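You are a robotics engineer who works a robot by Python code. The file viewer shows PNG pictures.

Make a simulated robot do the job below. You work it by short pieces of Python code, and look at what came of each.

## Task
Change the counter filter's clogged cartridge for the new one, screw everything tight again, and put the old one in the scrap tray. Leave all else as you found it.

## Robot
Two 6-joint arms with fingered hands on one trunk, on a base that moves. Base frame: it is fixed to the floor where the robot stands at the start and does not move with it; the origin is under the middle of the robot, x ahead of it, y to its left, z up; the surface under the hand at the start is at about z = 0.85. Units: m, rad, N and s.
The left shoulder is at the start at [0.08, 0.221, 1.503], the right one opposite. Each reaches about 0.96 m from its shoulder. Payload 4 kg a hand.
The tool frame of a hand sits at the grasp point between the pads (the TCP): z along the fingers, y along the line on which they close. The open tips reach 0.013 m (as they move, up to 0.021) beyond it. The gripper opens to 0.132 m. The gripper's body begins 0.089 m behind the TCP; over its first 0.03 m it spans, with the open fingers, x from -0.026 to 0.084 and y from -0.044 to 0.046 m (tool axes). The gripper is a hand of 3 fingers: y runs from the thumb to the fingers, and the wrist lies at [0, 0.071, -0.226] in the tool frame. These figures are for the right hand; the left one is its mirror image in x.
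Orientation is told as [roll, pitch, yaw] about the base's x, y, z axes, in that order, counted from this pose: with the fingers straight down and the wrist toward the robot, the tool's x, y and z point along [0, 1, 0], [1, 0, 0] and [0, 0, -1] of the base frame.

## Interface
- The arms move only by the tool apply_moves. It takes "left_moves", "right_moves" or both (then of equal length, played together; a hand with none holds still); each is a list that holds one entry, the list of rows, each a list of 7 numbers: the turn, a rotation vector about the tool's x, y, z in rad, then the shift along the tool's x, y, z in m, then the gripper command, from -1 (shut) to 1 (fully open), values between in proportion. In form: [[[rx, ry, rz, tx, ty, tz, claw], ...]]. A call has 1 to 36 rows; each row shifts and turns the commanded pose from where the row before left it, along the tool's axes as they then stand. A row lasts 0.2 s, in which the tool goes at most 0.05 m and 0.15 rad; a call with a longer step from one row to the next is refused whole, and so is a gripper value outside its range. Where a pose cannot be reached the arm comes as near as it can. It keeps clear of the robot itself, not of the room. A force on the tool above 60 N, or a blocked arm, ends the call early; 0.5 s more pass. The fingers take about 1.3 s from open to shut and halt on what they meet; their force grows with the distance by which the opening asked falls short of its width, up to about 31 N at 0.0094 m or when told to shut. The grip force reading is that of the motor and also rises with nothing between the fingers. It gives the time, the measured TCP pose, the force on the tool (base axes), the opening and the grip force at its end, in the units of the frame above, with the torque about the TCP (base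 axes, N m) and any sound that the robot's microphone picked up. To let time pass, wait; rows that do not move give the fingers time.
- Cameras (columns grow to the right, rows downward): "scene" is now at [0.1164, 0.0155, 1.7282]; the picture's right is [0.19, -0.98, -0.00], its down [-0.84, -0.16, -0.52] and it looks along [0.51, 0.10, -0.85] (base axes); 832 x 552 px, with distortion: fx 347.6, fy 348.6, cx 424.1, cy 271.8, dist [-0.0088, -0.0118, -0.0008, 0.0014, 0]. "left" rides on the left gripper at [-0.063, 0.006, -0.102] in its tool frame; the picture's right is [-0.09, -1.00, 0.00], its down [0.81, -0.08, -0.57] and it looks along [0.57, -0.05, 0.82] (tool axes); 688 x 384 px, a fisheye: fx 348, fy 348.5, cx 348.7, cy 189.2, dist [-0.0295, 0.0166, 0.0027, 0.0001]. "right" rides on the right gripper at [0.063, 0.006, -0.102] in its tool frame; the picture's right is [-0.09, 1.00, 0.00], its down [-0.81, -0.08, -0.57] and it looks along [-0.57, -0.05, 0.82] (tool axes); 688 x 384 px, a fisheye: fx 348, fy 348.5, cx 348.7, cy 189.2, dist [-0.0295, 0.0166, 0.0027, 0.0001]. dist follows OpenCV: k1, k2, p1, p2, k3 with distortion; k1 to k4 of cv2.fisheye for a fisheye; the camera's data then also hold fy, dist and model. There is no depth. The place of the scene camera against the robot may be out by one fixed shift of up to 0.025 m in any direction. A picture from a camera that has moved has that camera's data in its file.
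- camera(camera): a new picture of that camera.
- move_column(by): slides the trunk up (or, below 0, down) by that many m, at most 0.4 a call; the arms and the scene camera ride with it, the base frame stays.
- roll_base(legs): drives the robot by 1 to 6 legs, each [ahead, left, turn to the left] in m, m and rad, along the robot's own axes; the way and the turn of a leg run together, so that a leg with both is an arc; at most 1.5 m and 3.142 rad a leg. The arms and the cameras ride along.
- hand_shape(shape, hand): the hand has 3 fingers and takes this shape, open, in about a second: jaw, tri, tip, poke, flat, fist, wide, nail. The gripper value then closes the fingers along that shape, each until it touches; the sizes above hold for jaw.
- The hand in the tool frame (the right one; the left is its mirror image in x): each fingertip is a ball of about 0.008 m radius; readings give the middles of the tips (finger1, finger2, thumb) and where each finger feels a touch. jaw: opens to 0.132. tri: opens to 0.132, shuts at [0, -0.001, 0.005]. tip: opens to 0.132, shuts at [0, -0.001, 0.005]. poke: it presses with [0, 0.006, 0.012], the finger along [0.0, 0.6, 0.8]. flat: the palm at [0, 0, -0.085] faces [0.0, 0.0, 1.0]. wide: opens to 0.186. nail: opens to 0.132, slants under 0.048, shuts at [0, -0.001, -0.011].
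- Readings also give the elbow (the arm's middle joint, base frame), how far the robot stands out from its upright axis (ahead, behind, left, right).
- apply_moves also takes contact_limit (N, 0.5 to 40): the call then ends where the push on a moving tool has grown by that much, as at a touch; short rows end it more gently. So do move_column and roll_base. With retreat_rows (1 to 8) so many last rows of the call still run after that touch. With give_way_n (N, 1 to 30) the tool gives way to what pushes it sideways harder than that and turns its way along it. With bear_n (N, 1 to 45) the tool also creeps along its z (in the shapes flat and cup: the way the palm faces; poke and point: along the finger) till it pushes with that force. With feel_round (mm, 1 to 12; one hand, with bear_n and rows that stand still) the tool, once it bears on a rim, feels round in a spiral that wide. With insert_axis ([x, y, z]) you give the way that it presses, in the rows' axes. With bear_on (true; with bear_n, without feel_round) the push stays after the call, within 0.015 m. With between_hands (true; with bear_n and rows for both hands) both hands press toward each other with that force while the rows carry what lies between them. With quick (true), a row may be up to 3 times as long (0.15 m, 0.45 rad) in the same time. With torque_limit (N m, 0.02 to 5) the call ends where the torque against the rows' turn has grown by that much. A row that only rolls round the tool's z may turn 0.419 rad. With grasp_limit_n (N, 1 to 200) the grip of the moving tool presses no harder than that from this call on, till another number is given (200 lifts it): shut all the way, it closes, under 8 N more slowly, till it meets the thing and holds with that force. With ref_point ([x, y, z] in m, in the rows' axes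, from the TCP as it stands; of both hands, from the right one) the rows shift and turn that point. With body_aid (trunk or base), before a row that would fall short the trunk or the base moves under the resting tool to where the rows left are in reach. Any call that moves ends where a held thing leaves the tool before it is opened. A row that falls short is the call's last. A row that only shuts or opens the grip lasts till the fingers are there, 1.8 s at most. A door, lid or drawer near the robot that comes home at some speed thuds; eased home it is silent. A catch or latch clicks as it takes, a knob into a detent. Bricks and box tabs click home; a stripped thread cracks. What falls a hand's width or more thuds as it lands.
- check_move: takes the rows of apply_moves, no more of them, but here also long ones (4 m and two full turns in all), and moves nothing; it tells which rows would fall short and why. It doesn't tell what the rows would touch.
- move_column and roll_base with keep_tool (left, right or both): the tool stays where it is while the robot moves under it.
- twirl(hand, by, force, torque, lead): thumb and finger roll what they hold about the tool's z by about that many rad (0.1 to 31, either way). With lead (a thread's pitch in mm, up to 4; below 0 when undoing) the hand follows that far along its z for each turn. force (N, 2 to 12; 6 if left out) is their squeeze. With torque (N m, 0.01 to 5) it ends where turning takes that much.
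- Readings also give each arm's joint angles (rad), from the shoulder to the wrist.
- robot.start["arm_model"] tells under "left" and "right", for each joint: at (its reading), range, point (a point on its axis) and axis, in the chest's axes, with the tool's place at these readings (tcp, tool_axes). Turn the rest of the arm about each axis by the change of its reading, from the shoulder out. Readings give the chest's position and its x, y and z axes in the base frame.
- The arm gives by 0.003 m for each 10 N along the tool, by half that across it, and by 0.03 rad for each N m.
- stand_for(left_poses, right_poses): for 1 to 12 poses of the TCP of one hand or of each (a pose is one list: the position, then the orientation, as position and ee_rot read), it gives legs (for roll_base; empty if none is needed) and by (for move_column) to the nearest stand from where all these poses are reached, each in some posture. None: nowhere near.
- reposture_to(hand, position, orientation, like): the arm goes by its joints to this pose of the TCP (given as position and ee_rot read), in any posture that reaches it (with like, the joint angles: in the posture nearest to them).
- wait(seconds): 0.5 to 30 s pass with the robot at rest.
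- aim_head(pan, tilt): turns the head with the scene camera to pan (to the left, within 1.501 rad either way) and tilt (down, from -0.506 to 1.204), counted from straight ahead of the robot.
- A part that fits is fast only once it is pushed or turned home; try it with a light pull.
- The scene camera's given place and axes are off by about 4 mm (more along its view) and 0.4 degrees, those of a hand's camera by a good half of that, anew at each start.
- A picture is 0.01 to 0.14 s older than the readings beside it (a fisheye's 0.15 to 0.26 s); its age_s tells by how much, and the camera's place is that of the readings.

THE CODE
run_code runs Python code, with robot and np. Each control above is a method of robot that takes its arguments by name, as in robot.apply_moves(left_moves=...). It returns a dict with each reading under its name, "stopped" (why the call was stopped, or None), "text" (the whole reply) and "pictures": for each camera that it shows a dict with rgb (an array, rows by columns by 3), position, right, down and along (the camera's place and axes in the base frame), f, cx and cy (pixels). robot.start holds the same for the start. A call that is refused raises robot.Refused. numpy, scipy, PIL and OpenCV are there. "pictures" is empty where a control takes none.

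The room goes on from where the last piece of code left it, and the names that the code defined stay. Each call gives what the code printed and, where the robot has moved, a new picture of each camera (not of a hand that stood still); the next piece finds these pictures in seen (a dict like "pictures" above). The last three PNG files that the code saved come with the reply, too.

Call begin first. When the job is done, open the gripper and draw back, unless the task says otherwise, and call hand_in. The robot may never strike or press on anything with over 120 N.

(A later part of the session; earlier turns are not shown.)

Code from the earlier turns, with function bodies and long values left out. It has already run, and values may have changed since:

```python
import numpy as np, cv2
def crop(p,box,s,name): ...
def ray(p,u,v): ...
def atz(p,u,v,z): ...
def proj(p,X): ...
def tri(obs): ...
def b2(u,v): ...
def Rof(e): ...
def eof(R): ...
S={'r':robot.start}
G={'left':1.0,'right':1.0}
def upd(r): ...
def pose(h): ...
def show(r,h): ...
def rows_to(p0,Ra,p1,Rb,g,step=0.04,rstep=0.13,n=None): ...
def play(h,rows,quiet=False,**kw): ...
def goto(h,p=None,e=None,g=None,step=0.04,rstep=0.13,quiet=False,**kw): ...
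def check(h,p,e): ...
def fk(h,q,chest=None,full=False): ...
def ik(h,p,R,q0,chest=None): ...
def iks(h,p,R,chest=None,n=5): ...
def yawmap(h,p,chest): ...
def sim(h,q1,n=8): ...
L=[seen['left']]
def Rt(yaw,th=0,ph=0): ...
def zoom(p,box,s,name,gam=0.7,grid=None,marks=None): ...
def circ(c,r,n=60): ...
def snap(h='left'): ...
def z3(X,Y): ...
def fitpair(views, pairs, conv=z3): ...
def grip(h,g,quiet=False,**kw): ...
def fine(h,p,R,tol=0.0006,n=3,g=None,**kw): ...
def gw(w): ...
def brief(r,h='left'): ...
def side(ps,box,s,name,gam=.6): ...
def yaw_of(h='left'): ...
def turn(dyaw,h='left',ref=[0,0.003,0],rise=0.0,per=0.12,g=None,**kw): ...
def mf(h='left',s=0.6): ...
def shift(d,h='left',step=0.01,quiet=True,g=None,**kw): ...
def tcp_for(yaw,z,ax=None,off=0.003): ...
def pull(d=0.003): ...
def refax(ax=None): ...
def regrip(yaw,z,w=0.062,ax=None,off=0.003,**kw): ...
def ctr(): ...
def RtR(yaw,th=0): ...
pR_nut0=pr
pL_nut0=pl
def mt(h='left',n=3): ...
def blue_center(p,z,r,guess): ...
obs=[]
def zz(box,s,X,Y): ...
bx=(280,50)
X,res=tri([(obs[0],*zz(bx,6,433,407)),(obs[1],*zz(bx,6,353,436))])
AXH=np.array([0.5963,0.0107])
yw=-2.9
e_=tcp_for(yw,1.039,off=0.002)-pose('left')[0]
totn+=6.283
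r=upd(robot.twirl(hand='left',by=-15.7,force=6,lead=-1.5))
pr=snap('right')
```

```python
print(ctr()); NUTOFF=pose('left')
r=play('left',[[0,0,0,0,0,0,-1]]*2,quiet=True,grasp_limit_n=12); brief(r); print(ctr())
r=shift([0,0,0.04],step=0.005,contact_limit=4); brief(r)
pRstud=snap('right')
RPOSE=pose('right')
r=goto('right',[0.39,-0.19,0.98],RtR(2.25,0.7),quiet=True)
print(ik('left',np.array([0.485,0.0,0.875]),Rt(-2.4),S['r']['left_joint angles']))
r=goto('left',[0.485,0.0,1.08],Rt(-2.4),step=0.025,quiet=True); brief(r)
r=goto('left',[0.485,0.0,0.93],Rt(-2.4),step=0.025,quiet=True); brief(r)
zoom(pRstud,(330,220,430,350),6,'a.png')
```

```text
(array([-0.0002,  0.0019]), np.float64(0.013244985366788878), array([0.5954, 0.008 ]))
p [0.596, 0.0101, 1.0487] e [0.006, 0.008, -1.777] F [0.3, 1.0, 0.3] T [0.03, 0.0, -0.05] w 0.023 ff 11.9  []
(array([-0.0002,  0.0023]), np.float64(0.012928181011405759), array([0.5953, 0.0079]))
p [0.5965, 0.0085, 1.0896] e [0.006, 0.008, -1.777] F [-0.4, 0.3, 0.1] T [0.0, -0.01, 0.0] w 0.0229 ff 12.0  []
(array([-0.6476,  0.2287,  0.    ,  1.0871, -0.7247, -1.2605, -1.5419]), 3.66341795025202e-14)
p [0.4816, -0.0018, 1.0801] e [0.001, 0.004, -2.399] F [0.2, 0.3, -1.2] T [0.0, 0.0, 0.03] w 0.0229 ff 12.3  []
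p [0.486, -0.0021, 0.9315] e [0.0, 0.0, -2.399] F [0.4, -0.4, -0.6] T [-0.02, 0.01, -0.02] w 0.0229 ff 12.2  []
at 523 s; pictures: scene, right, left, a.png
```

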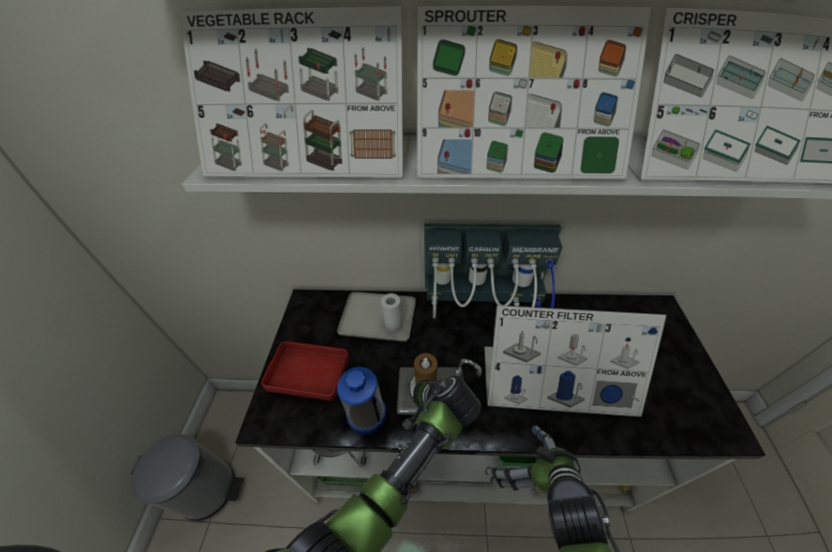

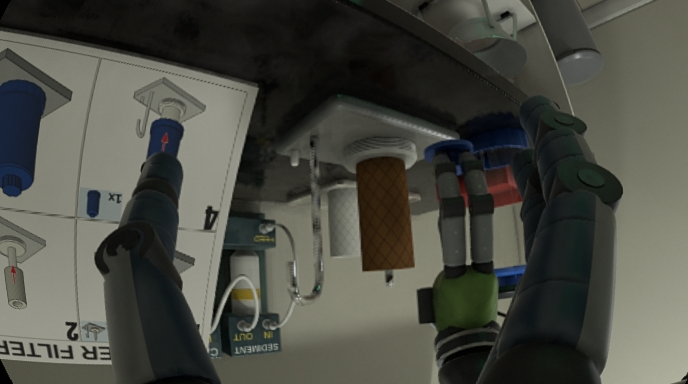

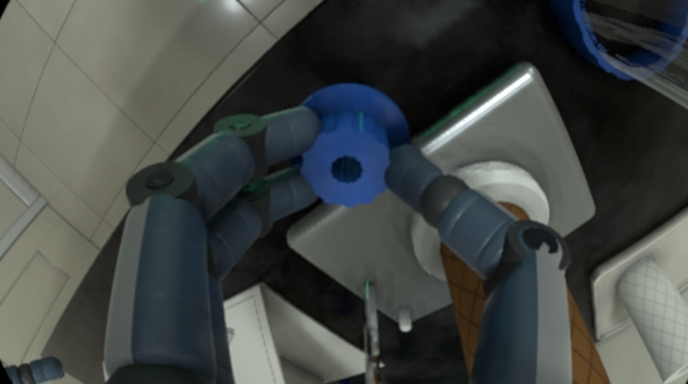

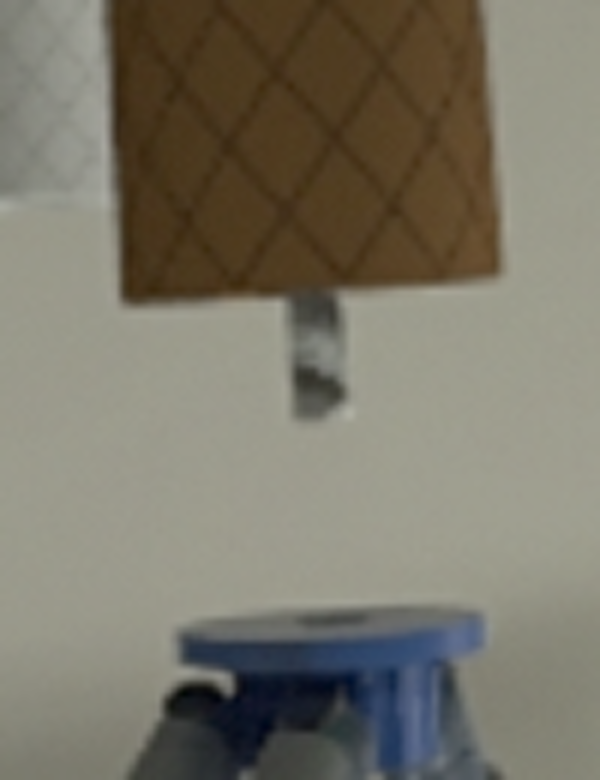

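```python
r=goto('left',[0.485,0.0,0.885],Rt(-2.4),step=0.015,quiet=True,contact_limit=4); brief(r)
r=shift([0,0,-0.025],step=0.0015,contact_limit=2.5); f=mf(); print(f)
for i in range(3):
    if f[2]>0.6: break
    r=shift([0,0,-0.0007]); f=mf(); print(pose('left')[0],f)
NPOS=ctr()[2]; NPOSE=pose('left'); print(NPOS,NPOSE[0])
r=grip('left',gw(0.045),quiet=True)
r=shift([0,0,0.05],step=0.015); brief(r)
```

```text
p [0.4842, 0.0029, 0.8832] e [0.0, 0.0, -2.399] F [0.5, 0.8, 0.3] T [0.0, 0.0, -0.01] w 0.0227 ff 12.2  []
position [0.4855, 0.003, 0.8734] | ee_rot [0.0, 0.0, -2.399] | force [-0.6, -0.4, -0.1] | wrist_torque [-0.01, 0.01, 0.03] | width 0.0223 | finger_force 12.5 | touch [[-0.0082, 0.0145, 0.005], [0.0083, 0.014, 0.0048], [0.0004, -0.0132, 0.0042]] | joint angles [-0.644, 0.222, 0.0, 1.093, -0.726, -1.257, -1.539] | stopped: stopped in row 11 (left hand): the force on the tool changed by as much as was asked; the commanded pose now lies on the row's line, as far along as the tool got
   > left joints allow a turn about the tool's z of: [1.047, -4.887]
   > stopped in row 11 (left hand): the force on the tool changed by as much as was asked; the commanded pose now lies on the row's line, as far along as the tool got
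[-0.09 -0.2   0.16]
[0.4853 0.0031 0.8717] [ 0.17 -0.19  2.67]
[0.4833 0.0034] [0.4853 0.0031 0.8717]
p [0.4865, 0.0015, 0.9209] e [0.0, 0.0, -2.399] F [-0.1, 0.9, -0.7] T [0.01, 0.01, 0.0] w 0.0455 ff 0.0  []
at 533 s; pictures: scene, left
```

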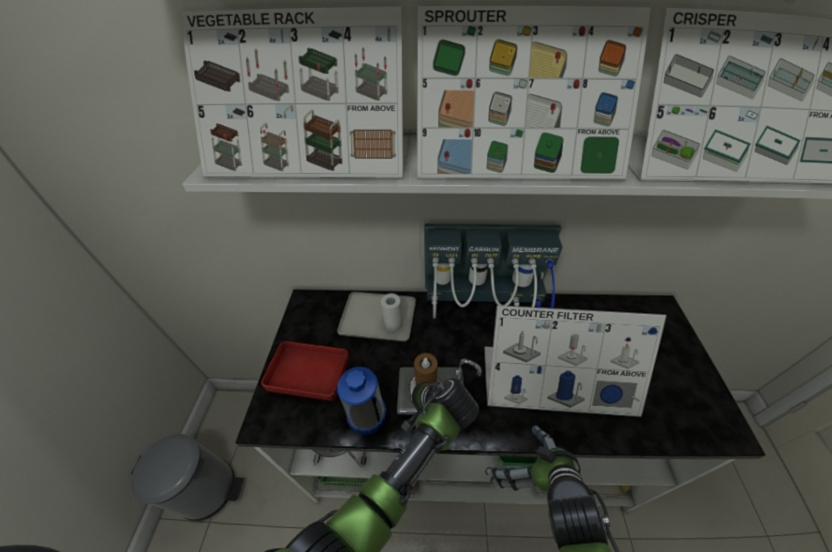

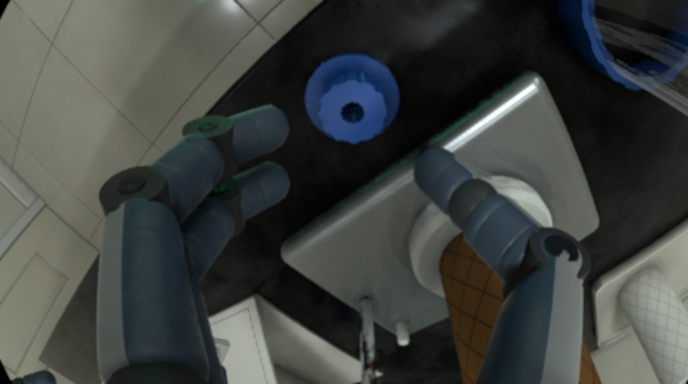

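```python
r=goto('left',[0.486,0.0,1.10],Rt(-2.5),step=0.03,quiet=True)
upd(robot.hand_shape(shape='jaw',hand='left')); G['left']=1.0
r=goto('right',RPOSE[0],RPOSE[1],quiet=True)
r=goto('left',tcp_for(-2.7,1.07,off=0.002),Rt(-2.7),g=gw(0.085),quiet=True); brief(r)
pl=snap(); pL_old=pl
zoom(pl,(260,0,440,200),5,'a.png',marks=[circ([*AXH,1.033],0.0045,20),circ([*AXH,1.0127],0.03),circ([*AXH,1.0127],0.014)])
```

```text
p [0.5988, 0.0136, 1.0729] e [-0.007, -0.001, -2.694] F [0.4, 0.3, 0.1] T [-0.01, 0.01, 0.02] w 0.0872 ff 5.8  []
at 539 s; pictures: scene, right, left, a.png
```

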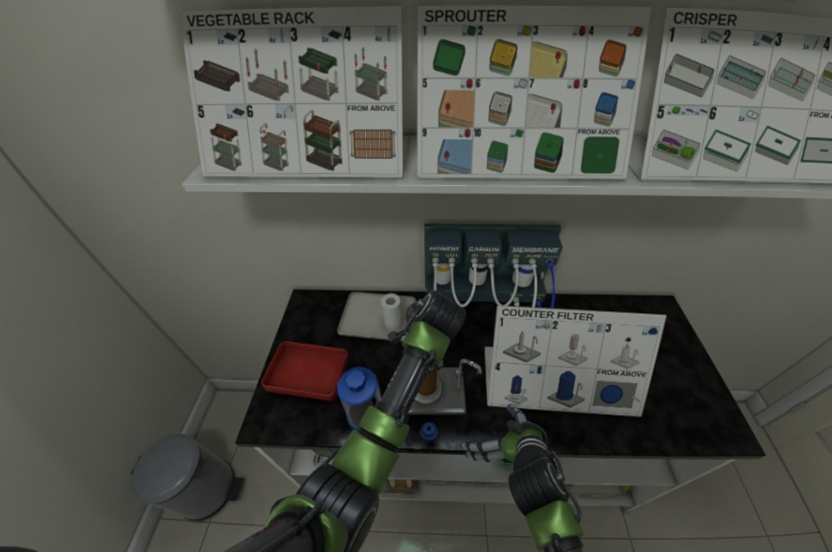

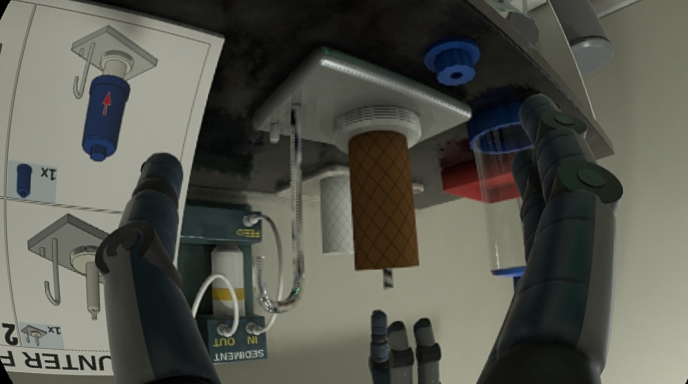

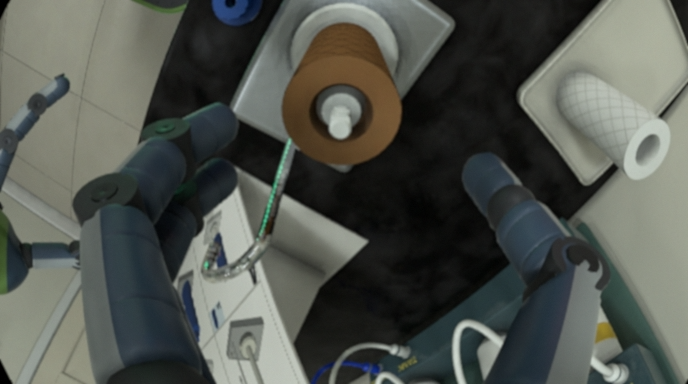

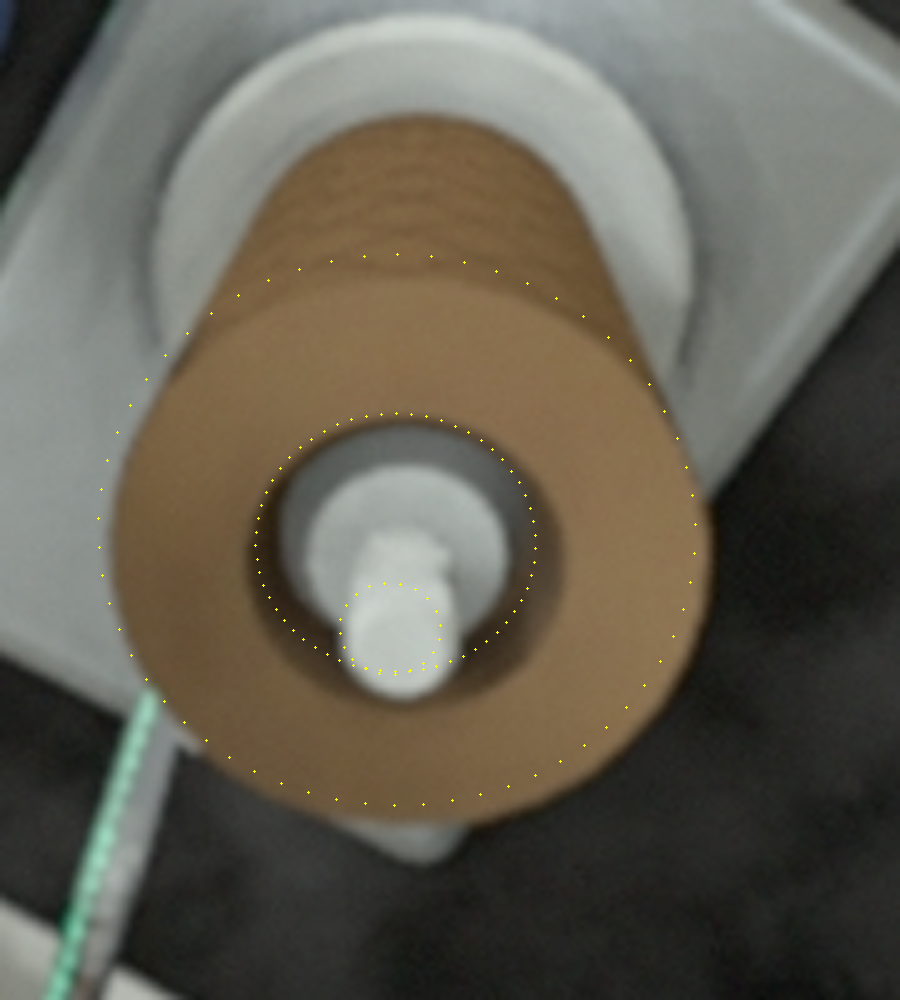

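```python
print(atz(pl,*zz((260,0),5,411,548),1.0127),atz(pl,*zz((260,0),5,400,648),1.033))
AXH=np.array([0.5972,0.0097])
r=goto('left',tcp_for(-2.7,0.995,off=0.002),Rt(-2.7),step=0.012,quiet=True,contact_limit=5); brief(r)
r=grip('left',-1,quiet=True,grasp_limit_n=15); r=upd(robot.wait(seconds=0.6)); brief(r); print(ctr(),r.get('left_touch'))
OLDGRIP=pose('left')
r=shift([0,0,0.02],step=0.004,contact_limit=6); brief(r); print(mf())
if not r['stopped']:
    r=shift([0,0,0.155],step=0.01,contact_limit=5); brief(r); print(mf())
pr=snap('right'); pR_post=pr; zoom(pr,(250,30,500,384),3,'a.png')
```

```text
[0.5978 0.0113 1.0127] [0.5981 0.0095 1.033 ]
p [0.6014, 0.01, 0.9942] e [0.003, 0.004, -2.703] F [-0.7, -0.2, -0.2] T [-0.02, -0.01, 0.0] w 0.0858 ff 0.1  []
p [0.6014, 0.0104, 0.9941] e [0.003, 0.004, -2.703] F [-0.2, -0.2, -0.3] T [-0.03, 0.02, 0.02] w 0.0526 ff 15.2  []
(array([-0.002 ,  0.0052]), np.float64(0.02698176290075853), array([0.5958, 0.01  ])) [[-0.0109, 0.0344, 0.0047], [0.0105, 0.0321, 0.0048], [-0.0011, -0.0241, 0.0046]]
p [0.6018, 0.011, 1.0116] e [0.003, 0.004, -2.703] F [0.2, 1.4, -2.1] T [0.03, 0.01, 0.01] w 0.0528 ff 15.4  []
[-0.49  1.23 -1.87]
p [0.6024, 0.0114, 1.1672] e [0.002, 0.003, -2.7] F [-0.1, 0.9, -1.0] T [-0.01, -0.03, 0.02] w 0.052 ff 15.2  []
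[ 0.36  0.67 -1.27]
at 555 s; pictures: scene, left, a.png
```

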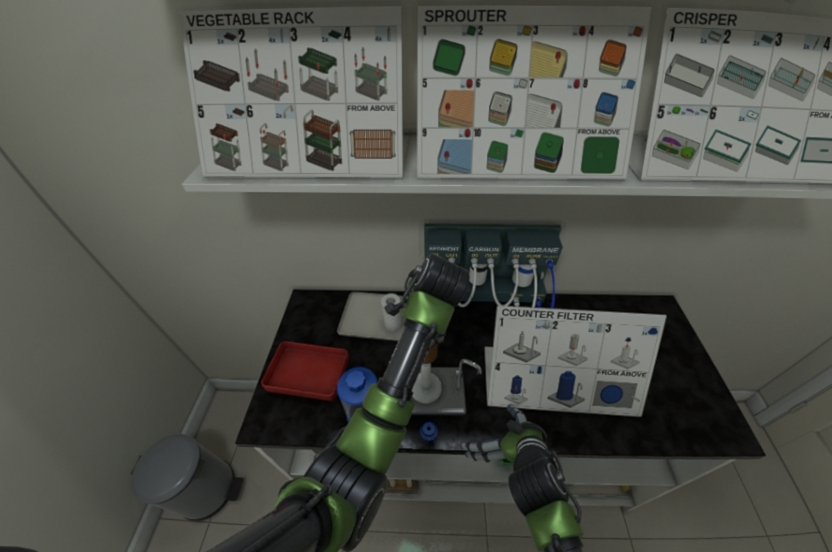

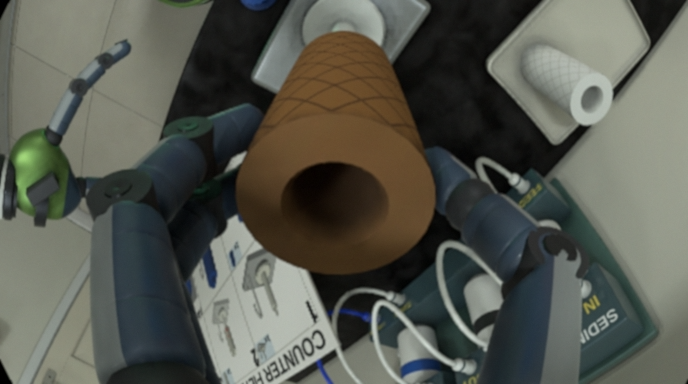

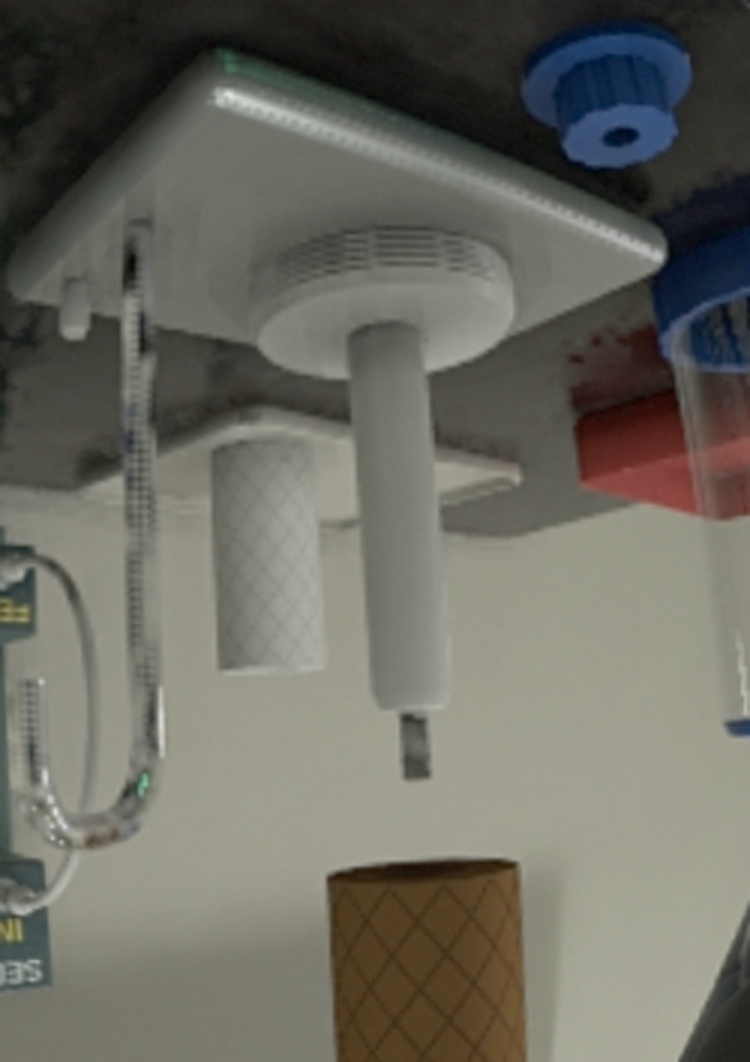

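```python
for P in ([0.66,0.18,1.19],[0.652,0.356,1.19],[0.652,0.356,0.96]):
    print(ik('left',np.array(P),Rt(-2.3),S['r']['left_joint angles']))
r=goto('left',[0.61,0.02,1.195],Rt(-2.6),step=0.02,quiet=True)
r=goto('left',[0.655,0.18,1.195],Rt(-2.4),step=0.025,quiet=True); brief(r)
r=goto('left',[0.652,0.356,1.17],Rt(-2.3),step=0.025,quiet=True); brief(r)
r=goto('left',[0.652,0.356,1.02],Rt(-2.3),step=0.025,quiet=True); brief(r)
```

```text
(array([-0.1716,  0.5441,  0.    ,  1.5437, -0.5786, -1.6552, -2.3087]), 2.6682261179978918e-08)
(array([ 0.157 ,  0.5205,  0.    ,  1.5836, -0.4188, -1.533 , -2.5658]), 1.170618544385871e-08)
(array([ 0.1568,  0.4482,  0.    ,  1.0169, -0.5196, -0.9585, -2.2649]), 9.054523490448696e-11)
p [0.6524, 0.1811, 1.1943] e [-0.004, -0.005, -2.397] F [-0.2, 0.6, -1.2] T [0.01, 0.0, 0.02] w 0.052 ff 14.6  []
p [0.6533, 0.3563, 1.1698] e [0.006, 0.005, -2.302] F [0.0, 0.0, -2.2] T [0.02, 0.0, -0.01] w 0.0522 ff 14.9  []
p [0.6531, 0.3549, 1.0218] e [-0.001, -0.002, -2.303] F [-0.2, 0.8, -0.8] T [-0.03, 0.08, -0.02] w 0.0522 ff 14.3  []
at 562 s; pictures: scene, left
```

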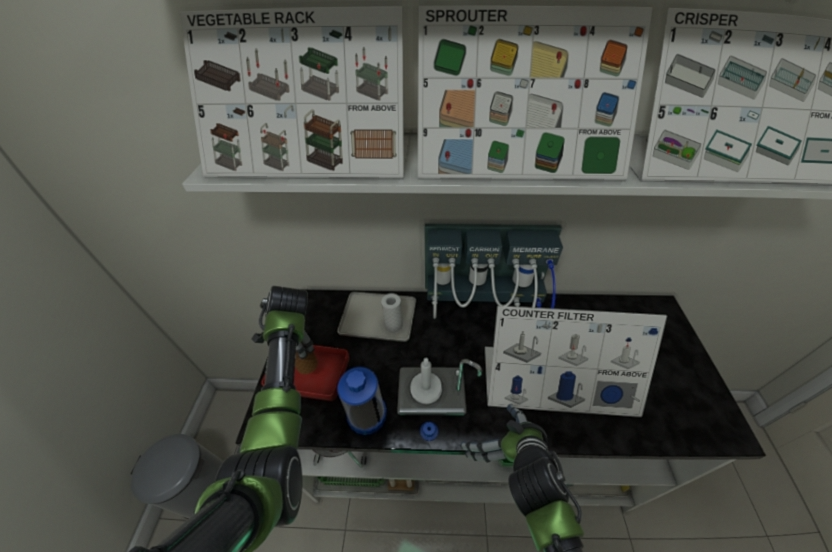

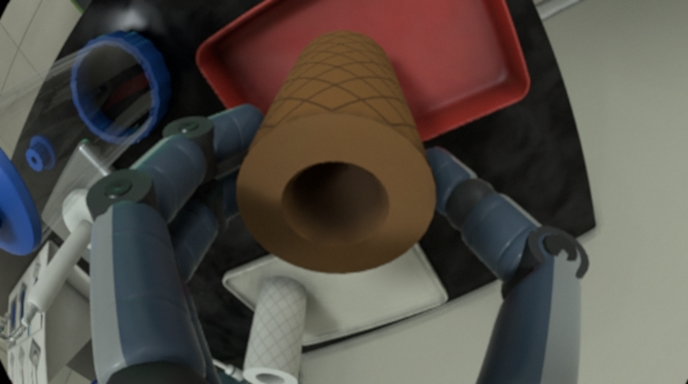

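```python
r=shift([0,0,-0.048],step=0.012,contact_limit=4); brief(r)
r=shift([0,0,-0.03],step=0.0015,contact_limit=2.5); f=mf(); print(pose('left')[0],f)
for i in range(3):
    if f[2]>-0.3: break
    r=shift([0,0,-0.0007]); f=mf(); print(pose('left')[0],f)
r=grip('left',gw(0.088),quiet=True)
r=shift([0,0,0.08],step=0.015); brief(r)
```

```text
p [0.6515, 0.354, 0.9722] e [-0.001, -0.002, -2.303] F [0.4, 0.5, -1.6] T [0.01, 0.01, -0.01] w 0.0522 ff 15.0  []
position [0.6535, 0.3536, 0.9582] | ee_rot [-0.001, -0.002, -2.305] | force [-0.4, 0.1, -0.3] | wrist_torque [-0.01, -0.02, -0.05] | width 0.0516 | finger_force 14.9 | touch [[-0.0108, 0.0325, 0.0047], [0.0093, 0.0324, 0.0055], [-0.0012, -0.0244, 0.004]] | joint angles [0.152, 0.436, 0.0, 1.035, -0.517, -0.963, -2.267] | stopped: stopped in row 13 (left hand): the force on the tool changed by as much as was asked; the commanded pose now lies on the row's line, as far along as the tool got
   > left joints allow a turn about the tool's z of: [0.524, -1.047]
   > stopped in row 13 (left hand): the force on the tool changed by as much as was asked; the commanded pose now lies on the row's line, as far along as the tool got
[0.6511 0.3537 0.9575] [0.33 0.44 0.08]
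p [0.6521, 0.3558, 1.038] e [0.001, 0.0, -2.305] F [-1.1, 0.2, 0.5] T [0.0, 0.06, -0.03] w 0.0864 ff 0.1  []
at 571 s; pictures: scene, left
```

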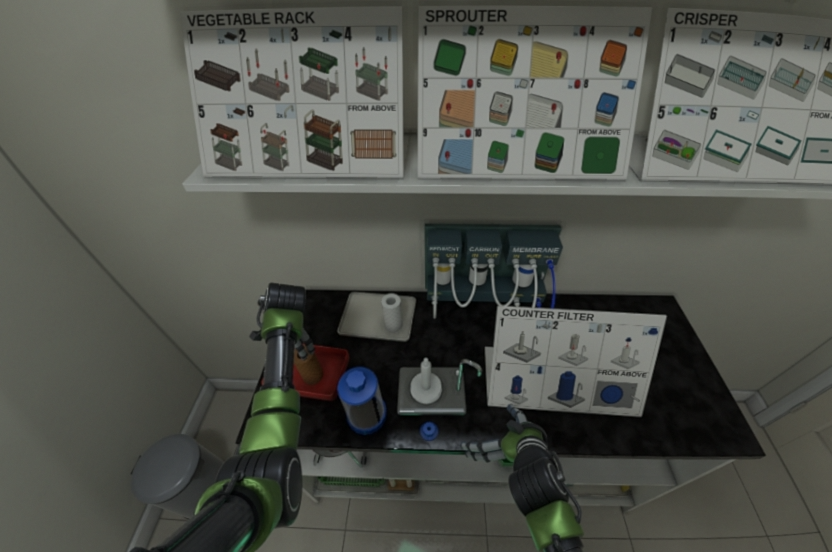

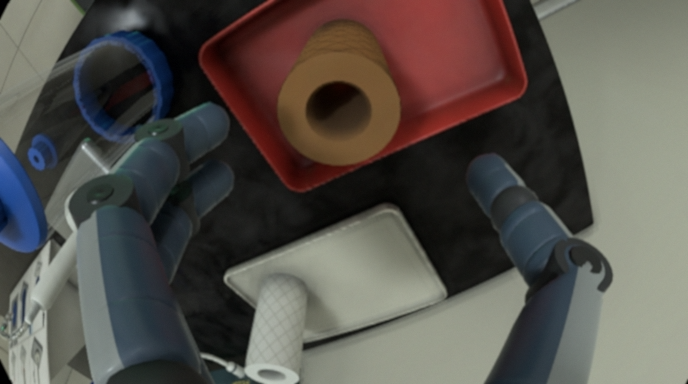

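```python
pl=snap()
print(tri([(pl,272,375),(L[3],617,229),(L[0],493.5,285),(pL_old,647,148)]))
NEW=np.array([0.834,0.118])
q0=S['r']['left_joint angles']
for cz in (1.58,1.5,1.42):
  for yw in (-2.9,-2.5,-2.1,-1.7):
    out=[]
    for th in (0,0.15,0.3,0.45):
        q,e_=ik('left',np.r_[NEW,0.958],Rt(yw,th),q0,[0.004,0,cz]); out.append((round(e_,3),round(q[3],2)))
    print(cz,yw,out)
```

```text
(array([0.8328, 0.1185, 0.9804]), [0.002743470583720602, 0.0022470939444516587, 0.001482513651238796, 0.0006361810581690461])
1.58 -2.9 [(0.072, np.float64(0.21)), (0.064, np.float64(0.21)), (0.059, np.float64(0.21)), (0.058, np.float64(0.21))]
1.58 -2.5 [(0.083, np.float64(0.21)), (0.067, np.float64(0.21)), (0.054, np.float64(0.21)), (0.044, np.float64(0.21))]
1.58 -2.1 [(0.099, np.float64(0.21)), (0.079, np.float64(0.21)), (0.061, np.float64(0.21)), (0.045, np.float64(0.21))]
1.58 -1.7 [(0.117, np.float64(0.21)), (0.096, np.float64(0.21)), (0.077, np.float64(0.21)), (0.062, np.float64(0.21))]
1.5 -2.9 [(0.038, np.float64(0.21)), (0.03, np.float64(0.21)), (0.024, np.float64(0.21)), (0.021, np.float64(0.21))]
1.5 -2.5 [(0.051, np.float64(0.21)), (0.033, np.float64(0.21)), (0.018, np.float64(0.21)), (0.006, np.float64(0.21))]
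1.5 -2.1 [(0.068, np.float64(0.21)), (0.046, np.float64(0.21)), (0.025, np.float64(0.21)), (0.007, np.float64(0.21))]
1.5 -1.7 [(0.088, np.float64(0.21)), (0.065, np.float64(0.21)), (0.044, np.float64(0.21)), (0.025, np.float64(0.21))]
1.42 -2.9 [(0.013, np.float64(0.21)), (0.003, np.float64(0.21)), (0.0, np.float64(0.43)), (0.0, np.float64(0.52))]
1.42 -2.5 [(0.025, np.float64(0.21)), (0.007, np.float64(0.21)), (0.0, np.float64(0.57)), (0.0, np.float64(0.77))]
1.42 -2.1 [(0.044, np.float64(0.21)), (0.02, np.float64(0.21)), (0.0, np.float64(0.38)), (0.0, np.float64(0.75))]
1.42 -1.7 [(0.065, np.float64(0.21)), (0.04, np.float64(0.21)), (0.017, np.float64(0.21)), (0.0, np.float64(0.43))]
at 572 s; pictures: scene
```

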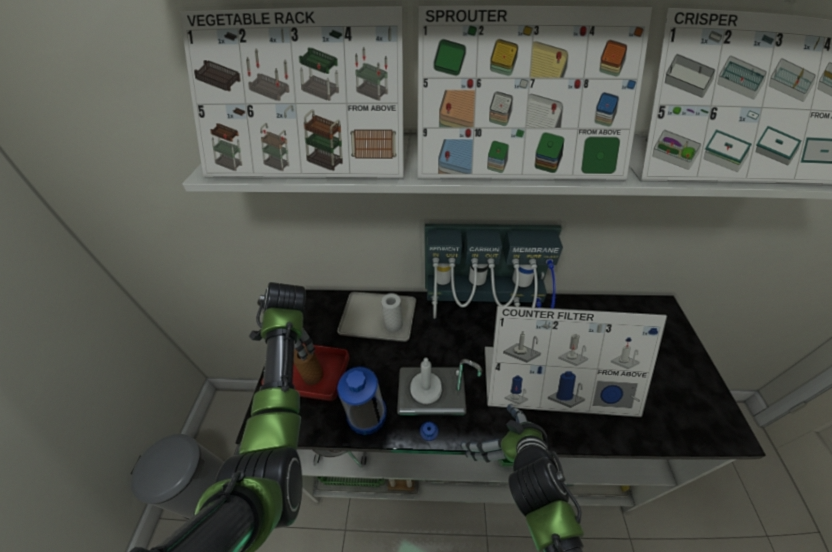

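```python
r=goto('left',[0.63,0.30,1.18],Rt(-2.6),quiet=True); brief(r)
r=goto('right',[0.33,-0.28,1.10],RtR(2.15,0.5),quiet=True); brief(r,'right')
r=upd(robot.move_column(by=-0.11)); print(r['chest position'],r['stopped'])
r=upd(robot.roll_base(legs=[[0.08,0,0]])); print(r['text'])
```

```text
p [0.6304, 0.3013, 1.1801] e [0.003, -0.005, -2.595] F [0.2, 0.1, 0.3] T [0.03, 0.01, 0.01] w 0.0864 ff 0.0  []
p [0.3546, -0.2467, 1.0702] e [-0.552, 0.002, 2.176] F [-0.4, -0.3, -0.3] T [-0.01, 0.0, 0.02] w 0.1319 ff 0.0  ["right hand out of reach, approached as far as the arm can: row 5 (row 5: the arm would meet the robot's body; short by 0.017 m and 0.017 rad)"]
[0.0021, 0.0008, 1.5409] None
clock: 578.0
left_position: [0.7086, 0.3003, 1.1394]
left_ee_rot: [0.004, -0.005, -2.594]
left_force: [0.3, -0.4, -0.1]
left_wrist_torque: [-0.02, 0.01, 0.0]
left_width: 0.0864
left_finger_force: 0.1
left_shape: jaw
left_fingertips: [[-0.012, 0.0521, 0.0053], [0.012, 0.0523, 0.0048], [0.0001, -0.0528, 0.0039]]
left_joint angles: [0.091, 0.405, 0.0, 1.742, -0.284, -1.508, -2.759]
left_elbow: [0.3407, 0.2335, 1.2105]
right_position: [0.4336, -0.2465, 1.0297]
right_ee_rot: [-0.555, 0.003, 2.175]
right_force: [0.2, 0.2, 0.9]
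right_wrist_torque: [0.01, 0.0, -0.01]
right_width: 0.1319
right_finger_force: 0.1
right_shape: jaw
right_fingertips: [[0.0118, 0.0744, 0.0053], [-0.0122, 0.0751, 0.0051], [-0.0001, -0.0753, 0.0037]]
right_joint angles: [0.246, -0.675, 0.0, 2.349, -0.169, -0.824, -2.157]
right_elbow: [-0.0398, -0.1689, 1.2253]
trunk travel left (down, up): [-0.793, 0.047]
robot x, y, heading: [0.0787, 0.0013, -0.004]
stands out: [0.699, 0.29, 0.38, 0.332]
chest position: [0.0808, -0.0005, 1.5404]
chest axes: [[1.0, 0.0, 0.0001], [0.0, 1.0, -0.0003], [-0.0001, 0.0003, 1.0]]
head pan, tilt: [0.0, 0.799]
at 578 s; pictures: scene, right, left
```

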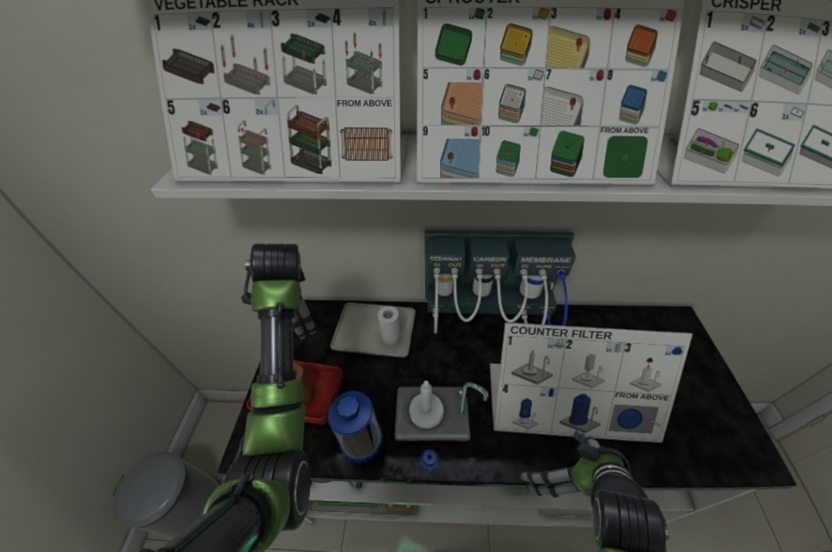

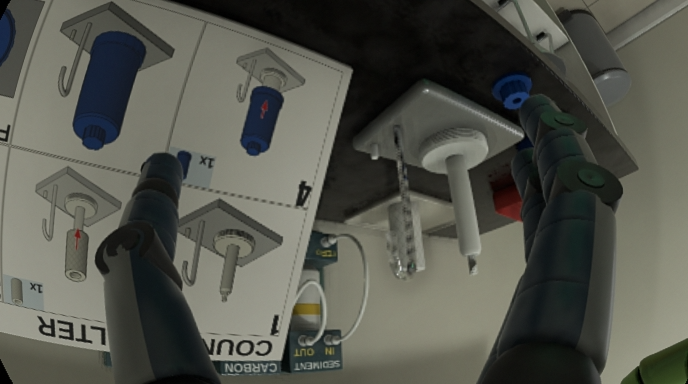

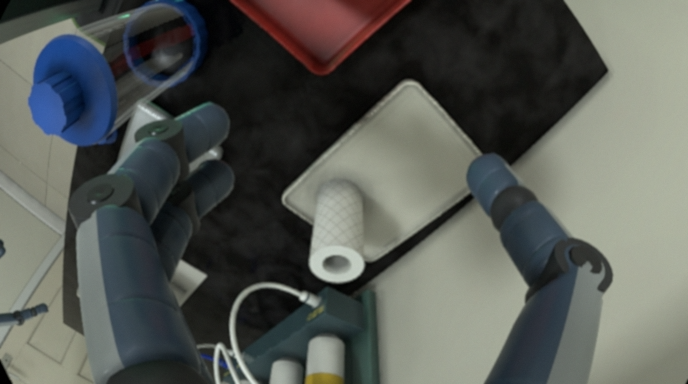

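```python
pLn1=seen['left']
r=goto('right',[0.42,-0.42,1.03],RtR(1.9,0.3))
r=upd(robot.move_column(by=-0.06)); print(r['text'])
print(ik('left',np.r_[NEW,0.958],Rt(-2.8),S['r']['left_joint angles']))
```

```text
position [0.4354, -0.2464, 1.0298] | ee_rot [-0.553, 0.003, 2.175] | force [0.9, 0.1, 0.1] | wrist_torque [-0.05, 0.0, -0.01] | width 0.1319 | finger_force 0.0 | joint angles [0.244, -0.674, 0.0, 2.349, -0.171, -0.826, -2.155] | stopped: None
   > right hand out of reach, approached as far as the arm can: row 1 (row 1: the arm would meet the robot's body; short by 0.038 m and 0.07 rad)
   > right joints allow a turn about the tool's z of: [1.571, 0.0]
clock: 579.8
left_position: [0.7105, 0.3003, 1.1293]
left_ee_rot: [0.004, -0.006, -2.592]
left_force: [1.0, -0.5, -0.1]
left_wrist_torque: [-0.01, 0.04, 0.02]
left_width: 0.0864
left_finger_force: 0.2
left_shape: jaw
left_fingertips: [[-0.012, 0.0521, 0.0053], [0.012, 0.0523, 0.0048], [0.0001, -0.0528, 0.0039]]
left_joint angles: [0.091, 0.405, 0.0, 1.742, -0.284, -1.508, -2.758]
left_elbow: [0.3433, 0.2355, 1.2031]
right_position: [0.4354, -0.2466, 1.0213]
right_ee_rot: [-0.553, 0.003, 2.175]
right_force: [0.3, -0.8, -0.3]
right_wrist_torque: [0.01, 0.02, 0.02]
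right_width: 0.1319
right_finger_force: 0.1
right_shape: jaw
right_fingertips: [[0.0118, 0.0744, 0.0053], [-0.0122, 0.0751, 0.0051], [-0.0001, -0.0753, 0.0037]]
right_joint angles: [0.248, -0.674, 0.0, 2.349, -0.168, -0.826, -2.161]
right_elbow: [-0.0374, -0.171, 1.2169]
right hand out of reach, approached as far as the arm can: row 1 (row 1: the arm would meet the robot's body; short by 0.052 m and 0.0 rad)
trunk travel left (down, up): [-0.785, 0.055]
robot x, y, heading: [0.0787, 0.0013, -0.004]
stands out: [0.701, 0.29, 0.379, 0.333]
chest position: [0.0835, -0.0006, 1.5328]
chest axes: [[1.0, 0.0, -0.0016], [0.0, 1.0, -0.0002], [0.0016, 0.0002, 1.0]]
head pan, tilt: [0.0, 0.799]
(array([-0.2038,  0.8173,  0.    ,  0.5025, -0.5023, -0.7648, -2.3291]), 1.7918545563062842e-13)
at 580 s; pictures: scene, right, left
```

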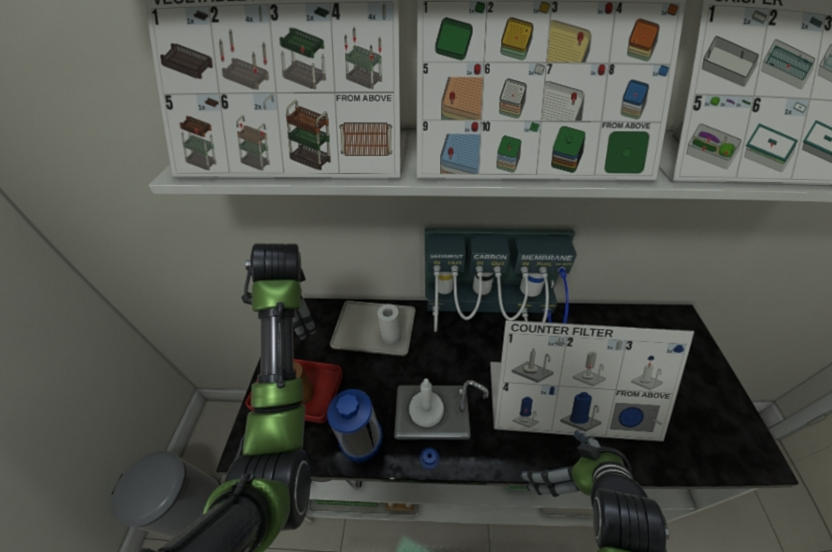

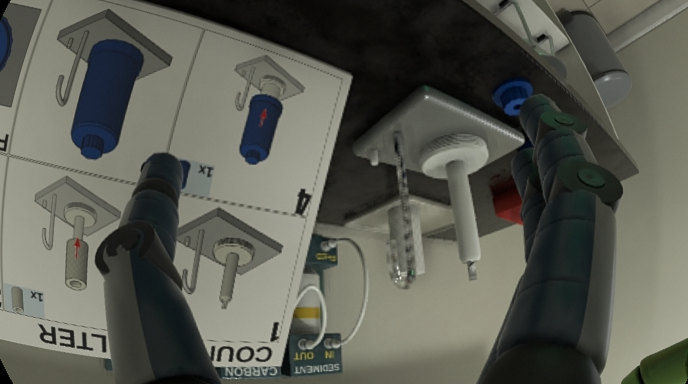

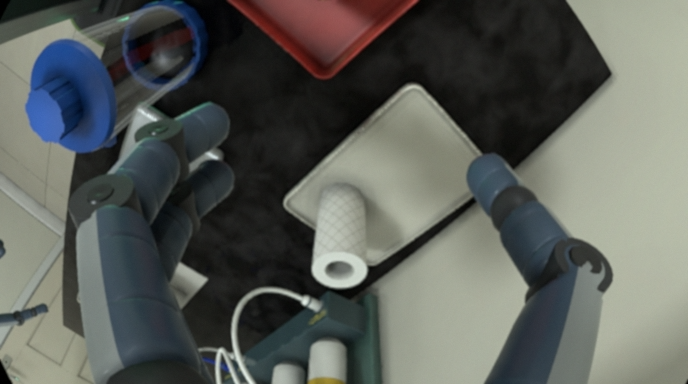

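```python
P=np.array([0.43,-0.25,0.99]);Rn=RtR(2.175,0.1)
q,e_=ik('right',P,Rn,S['r']['right_joint angles']); print(q,e_,fk('right',q,full=True)[2][3])
r=check('right',P,Rn)
if 'every row' in r['text']:
    r=goto('right',P,Rn)
    print(r['right_elbow'])
```

```text
[-0.0796 -0.4508  0.      2.234  -0.5593 -1.352  -2.0573] 1.0095433700590203e-08 [ 0.0302 -0.2318  1.1789]
every row is in reach
right fingertips at the last pose, as now bent (base frame): [[0.379, -0.196, 0.984], [0.398, -0.182, 0.986], [0.473, -0.311, 0.986]]
position [0.4293, -0.2503, 0.99] | ee_rot [-0.1, -0.001, 2.175] | force [-0.2, -0.5, -1.1] | wrist_torque [0.02, 0.02, 0.02] | width 0.1319 | finger_force 0.1 | joint angles [-0.077, -0.463, 0.0, 2.25, -0.557, -1.349, -2.061] | stopped: None
   > right joints allow a turn about the tool's z of: [0.873, -0.698]
[0.0273, -0.2288, 1.1818]
at 581 s; pictures: scene, right
```

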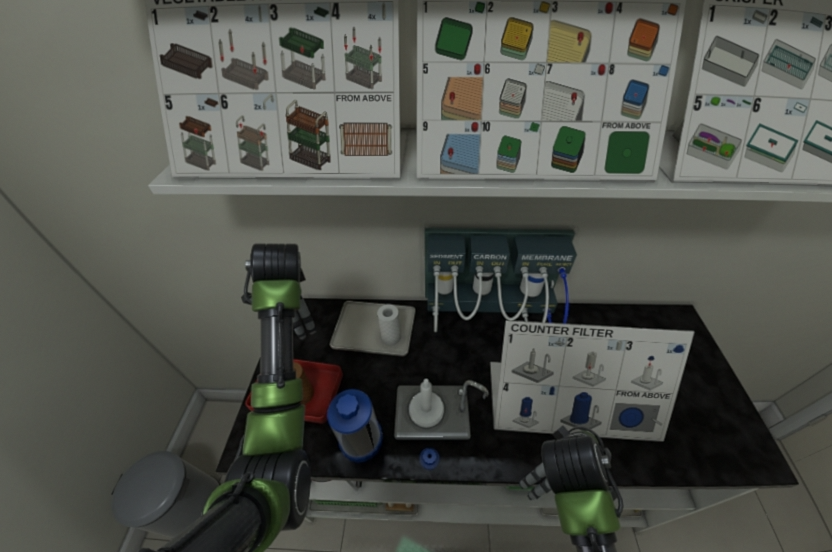

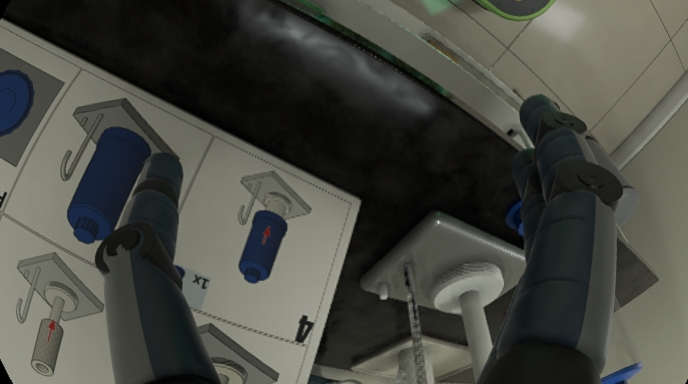

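```python
pLn2=snap()
r=goto('left',[0.76,0.22,1.06],Rt(-2.7),step=0.03,quiet=True); brief(r)
r=goto('left',tcp_for(-2.8,1.035,ax=NEW,off=0.002),Rt(-2.8),step=0.025,quiet=True,contact_limit=6); brief(r)
pl=snap()
zoom(pl,(260,0,440,200),5,'a.png',marks=[circ([*NEW,0.978],0.03),circ([*NEW,0.978],0.016),circ([*NEW,0.853],0.03)])
```

```text
p [0.7599, 0.2203, 1.0604] e [0.003, 0.0, -2.697] F [-0.7, -0.7, -0.8] T [0.02, -0.03, -0.03] w 0.0864 ff 0.1  []
p [0.834, 0.1183, 1.0322] e [-0.004, -0.004, -2.804] F [0.0, 0.3, -0.9] T [0.0, 0.0, -0.01] w 0.0864 ff 0.0  []
at 590 s; pictures: scene, left, a.png
```

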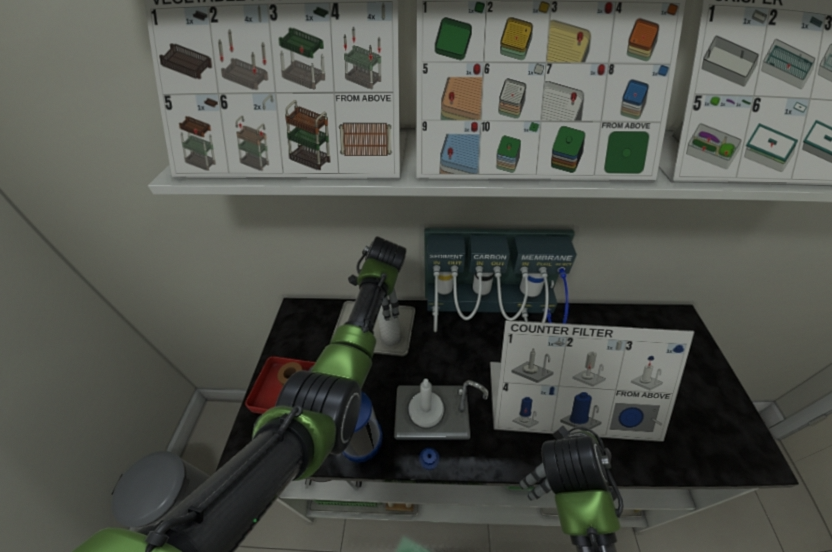

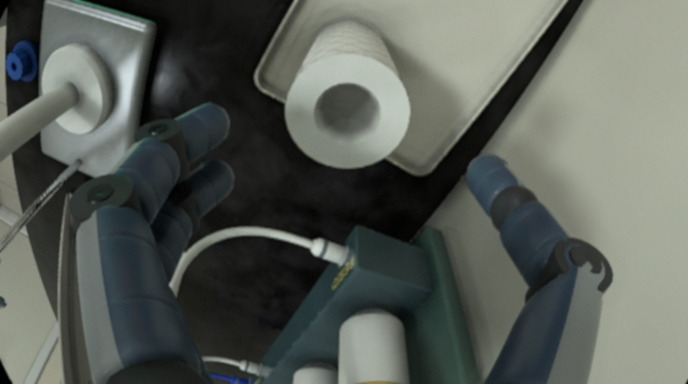

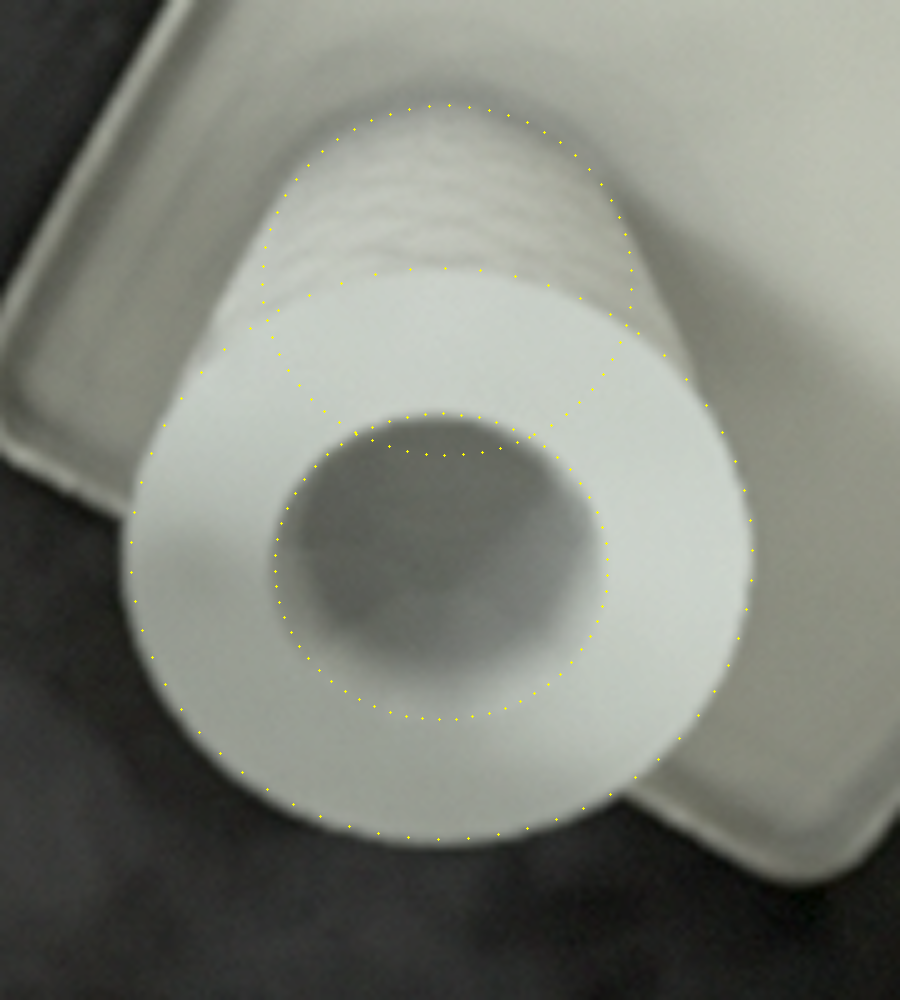

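```python
r=goto('left',tcp_for(-2.8,0.961,ax=NEW,off=0.002),Rt(-2.8),step=0.012,quiet=True,contact_limit=5); brief(r); print(r['left_elbow'])
r=grip('left',-1,quiet=True,grasp_limit_n=15); r=upd(robot.wait(seconds=0.6)); brief(r); print(ctr(),r.get('left_touch'))
NEWGRIP=pose('left')
r=shift([0,0,0.05],step=0.008,contact_limit=6); brief(r); print(mf())
```

```text
p [0.8379, 0.1179, 0.9632] e [-0.006, 0.001, -2.804] F [-0.1, -0.8, 0.4] T [-0.02, 0.02, -0.01] w 0.0864 ff 0.1  []
[0.4465, 0.1622, 1.297]
p [0.8364, 0.1194, 0.9638] e [-0.005, 0.001, -2.804] F [-0.6, -1.6, -0.6] T [0.0, 0.03, -0.03] w 0.0519 ff 15.8  []
(array([-0.0014,  0.002 ]), np.float64(0.027153214375295866), array([0.834, 0.12 ])) [[-0.0094, 0.0298, 0.0056], [0.0099, 0.0299, 0.0053], [-0.0009, -0.0274, 0.004]]
p [0.8384, 0.1209, 1.0126] e [-0.005, 0.003, -2.802] F [0.2, -0.5, -1.0] T [-0.03, 0.0, 0.03] w 0.0519 ff 14.9  []
[-0.01  0.23 -0.82]
at 600 s; pictures: scene, left
```

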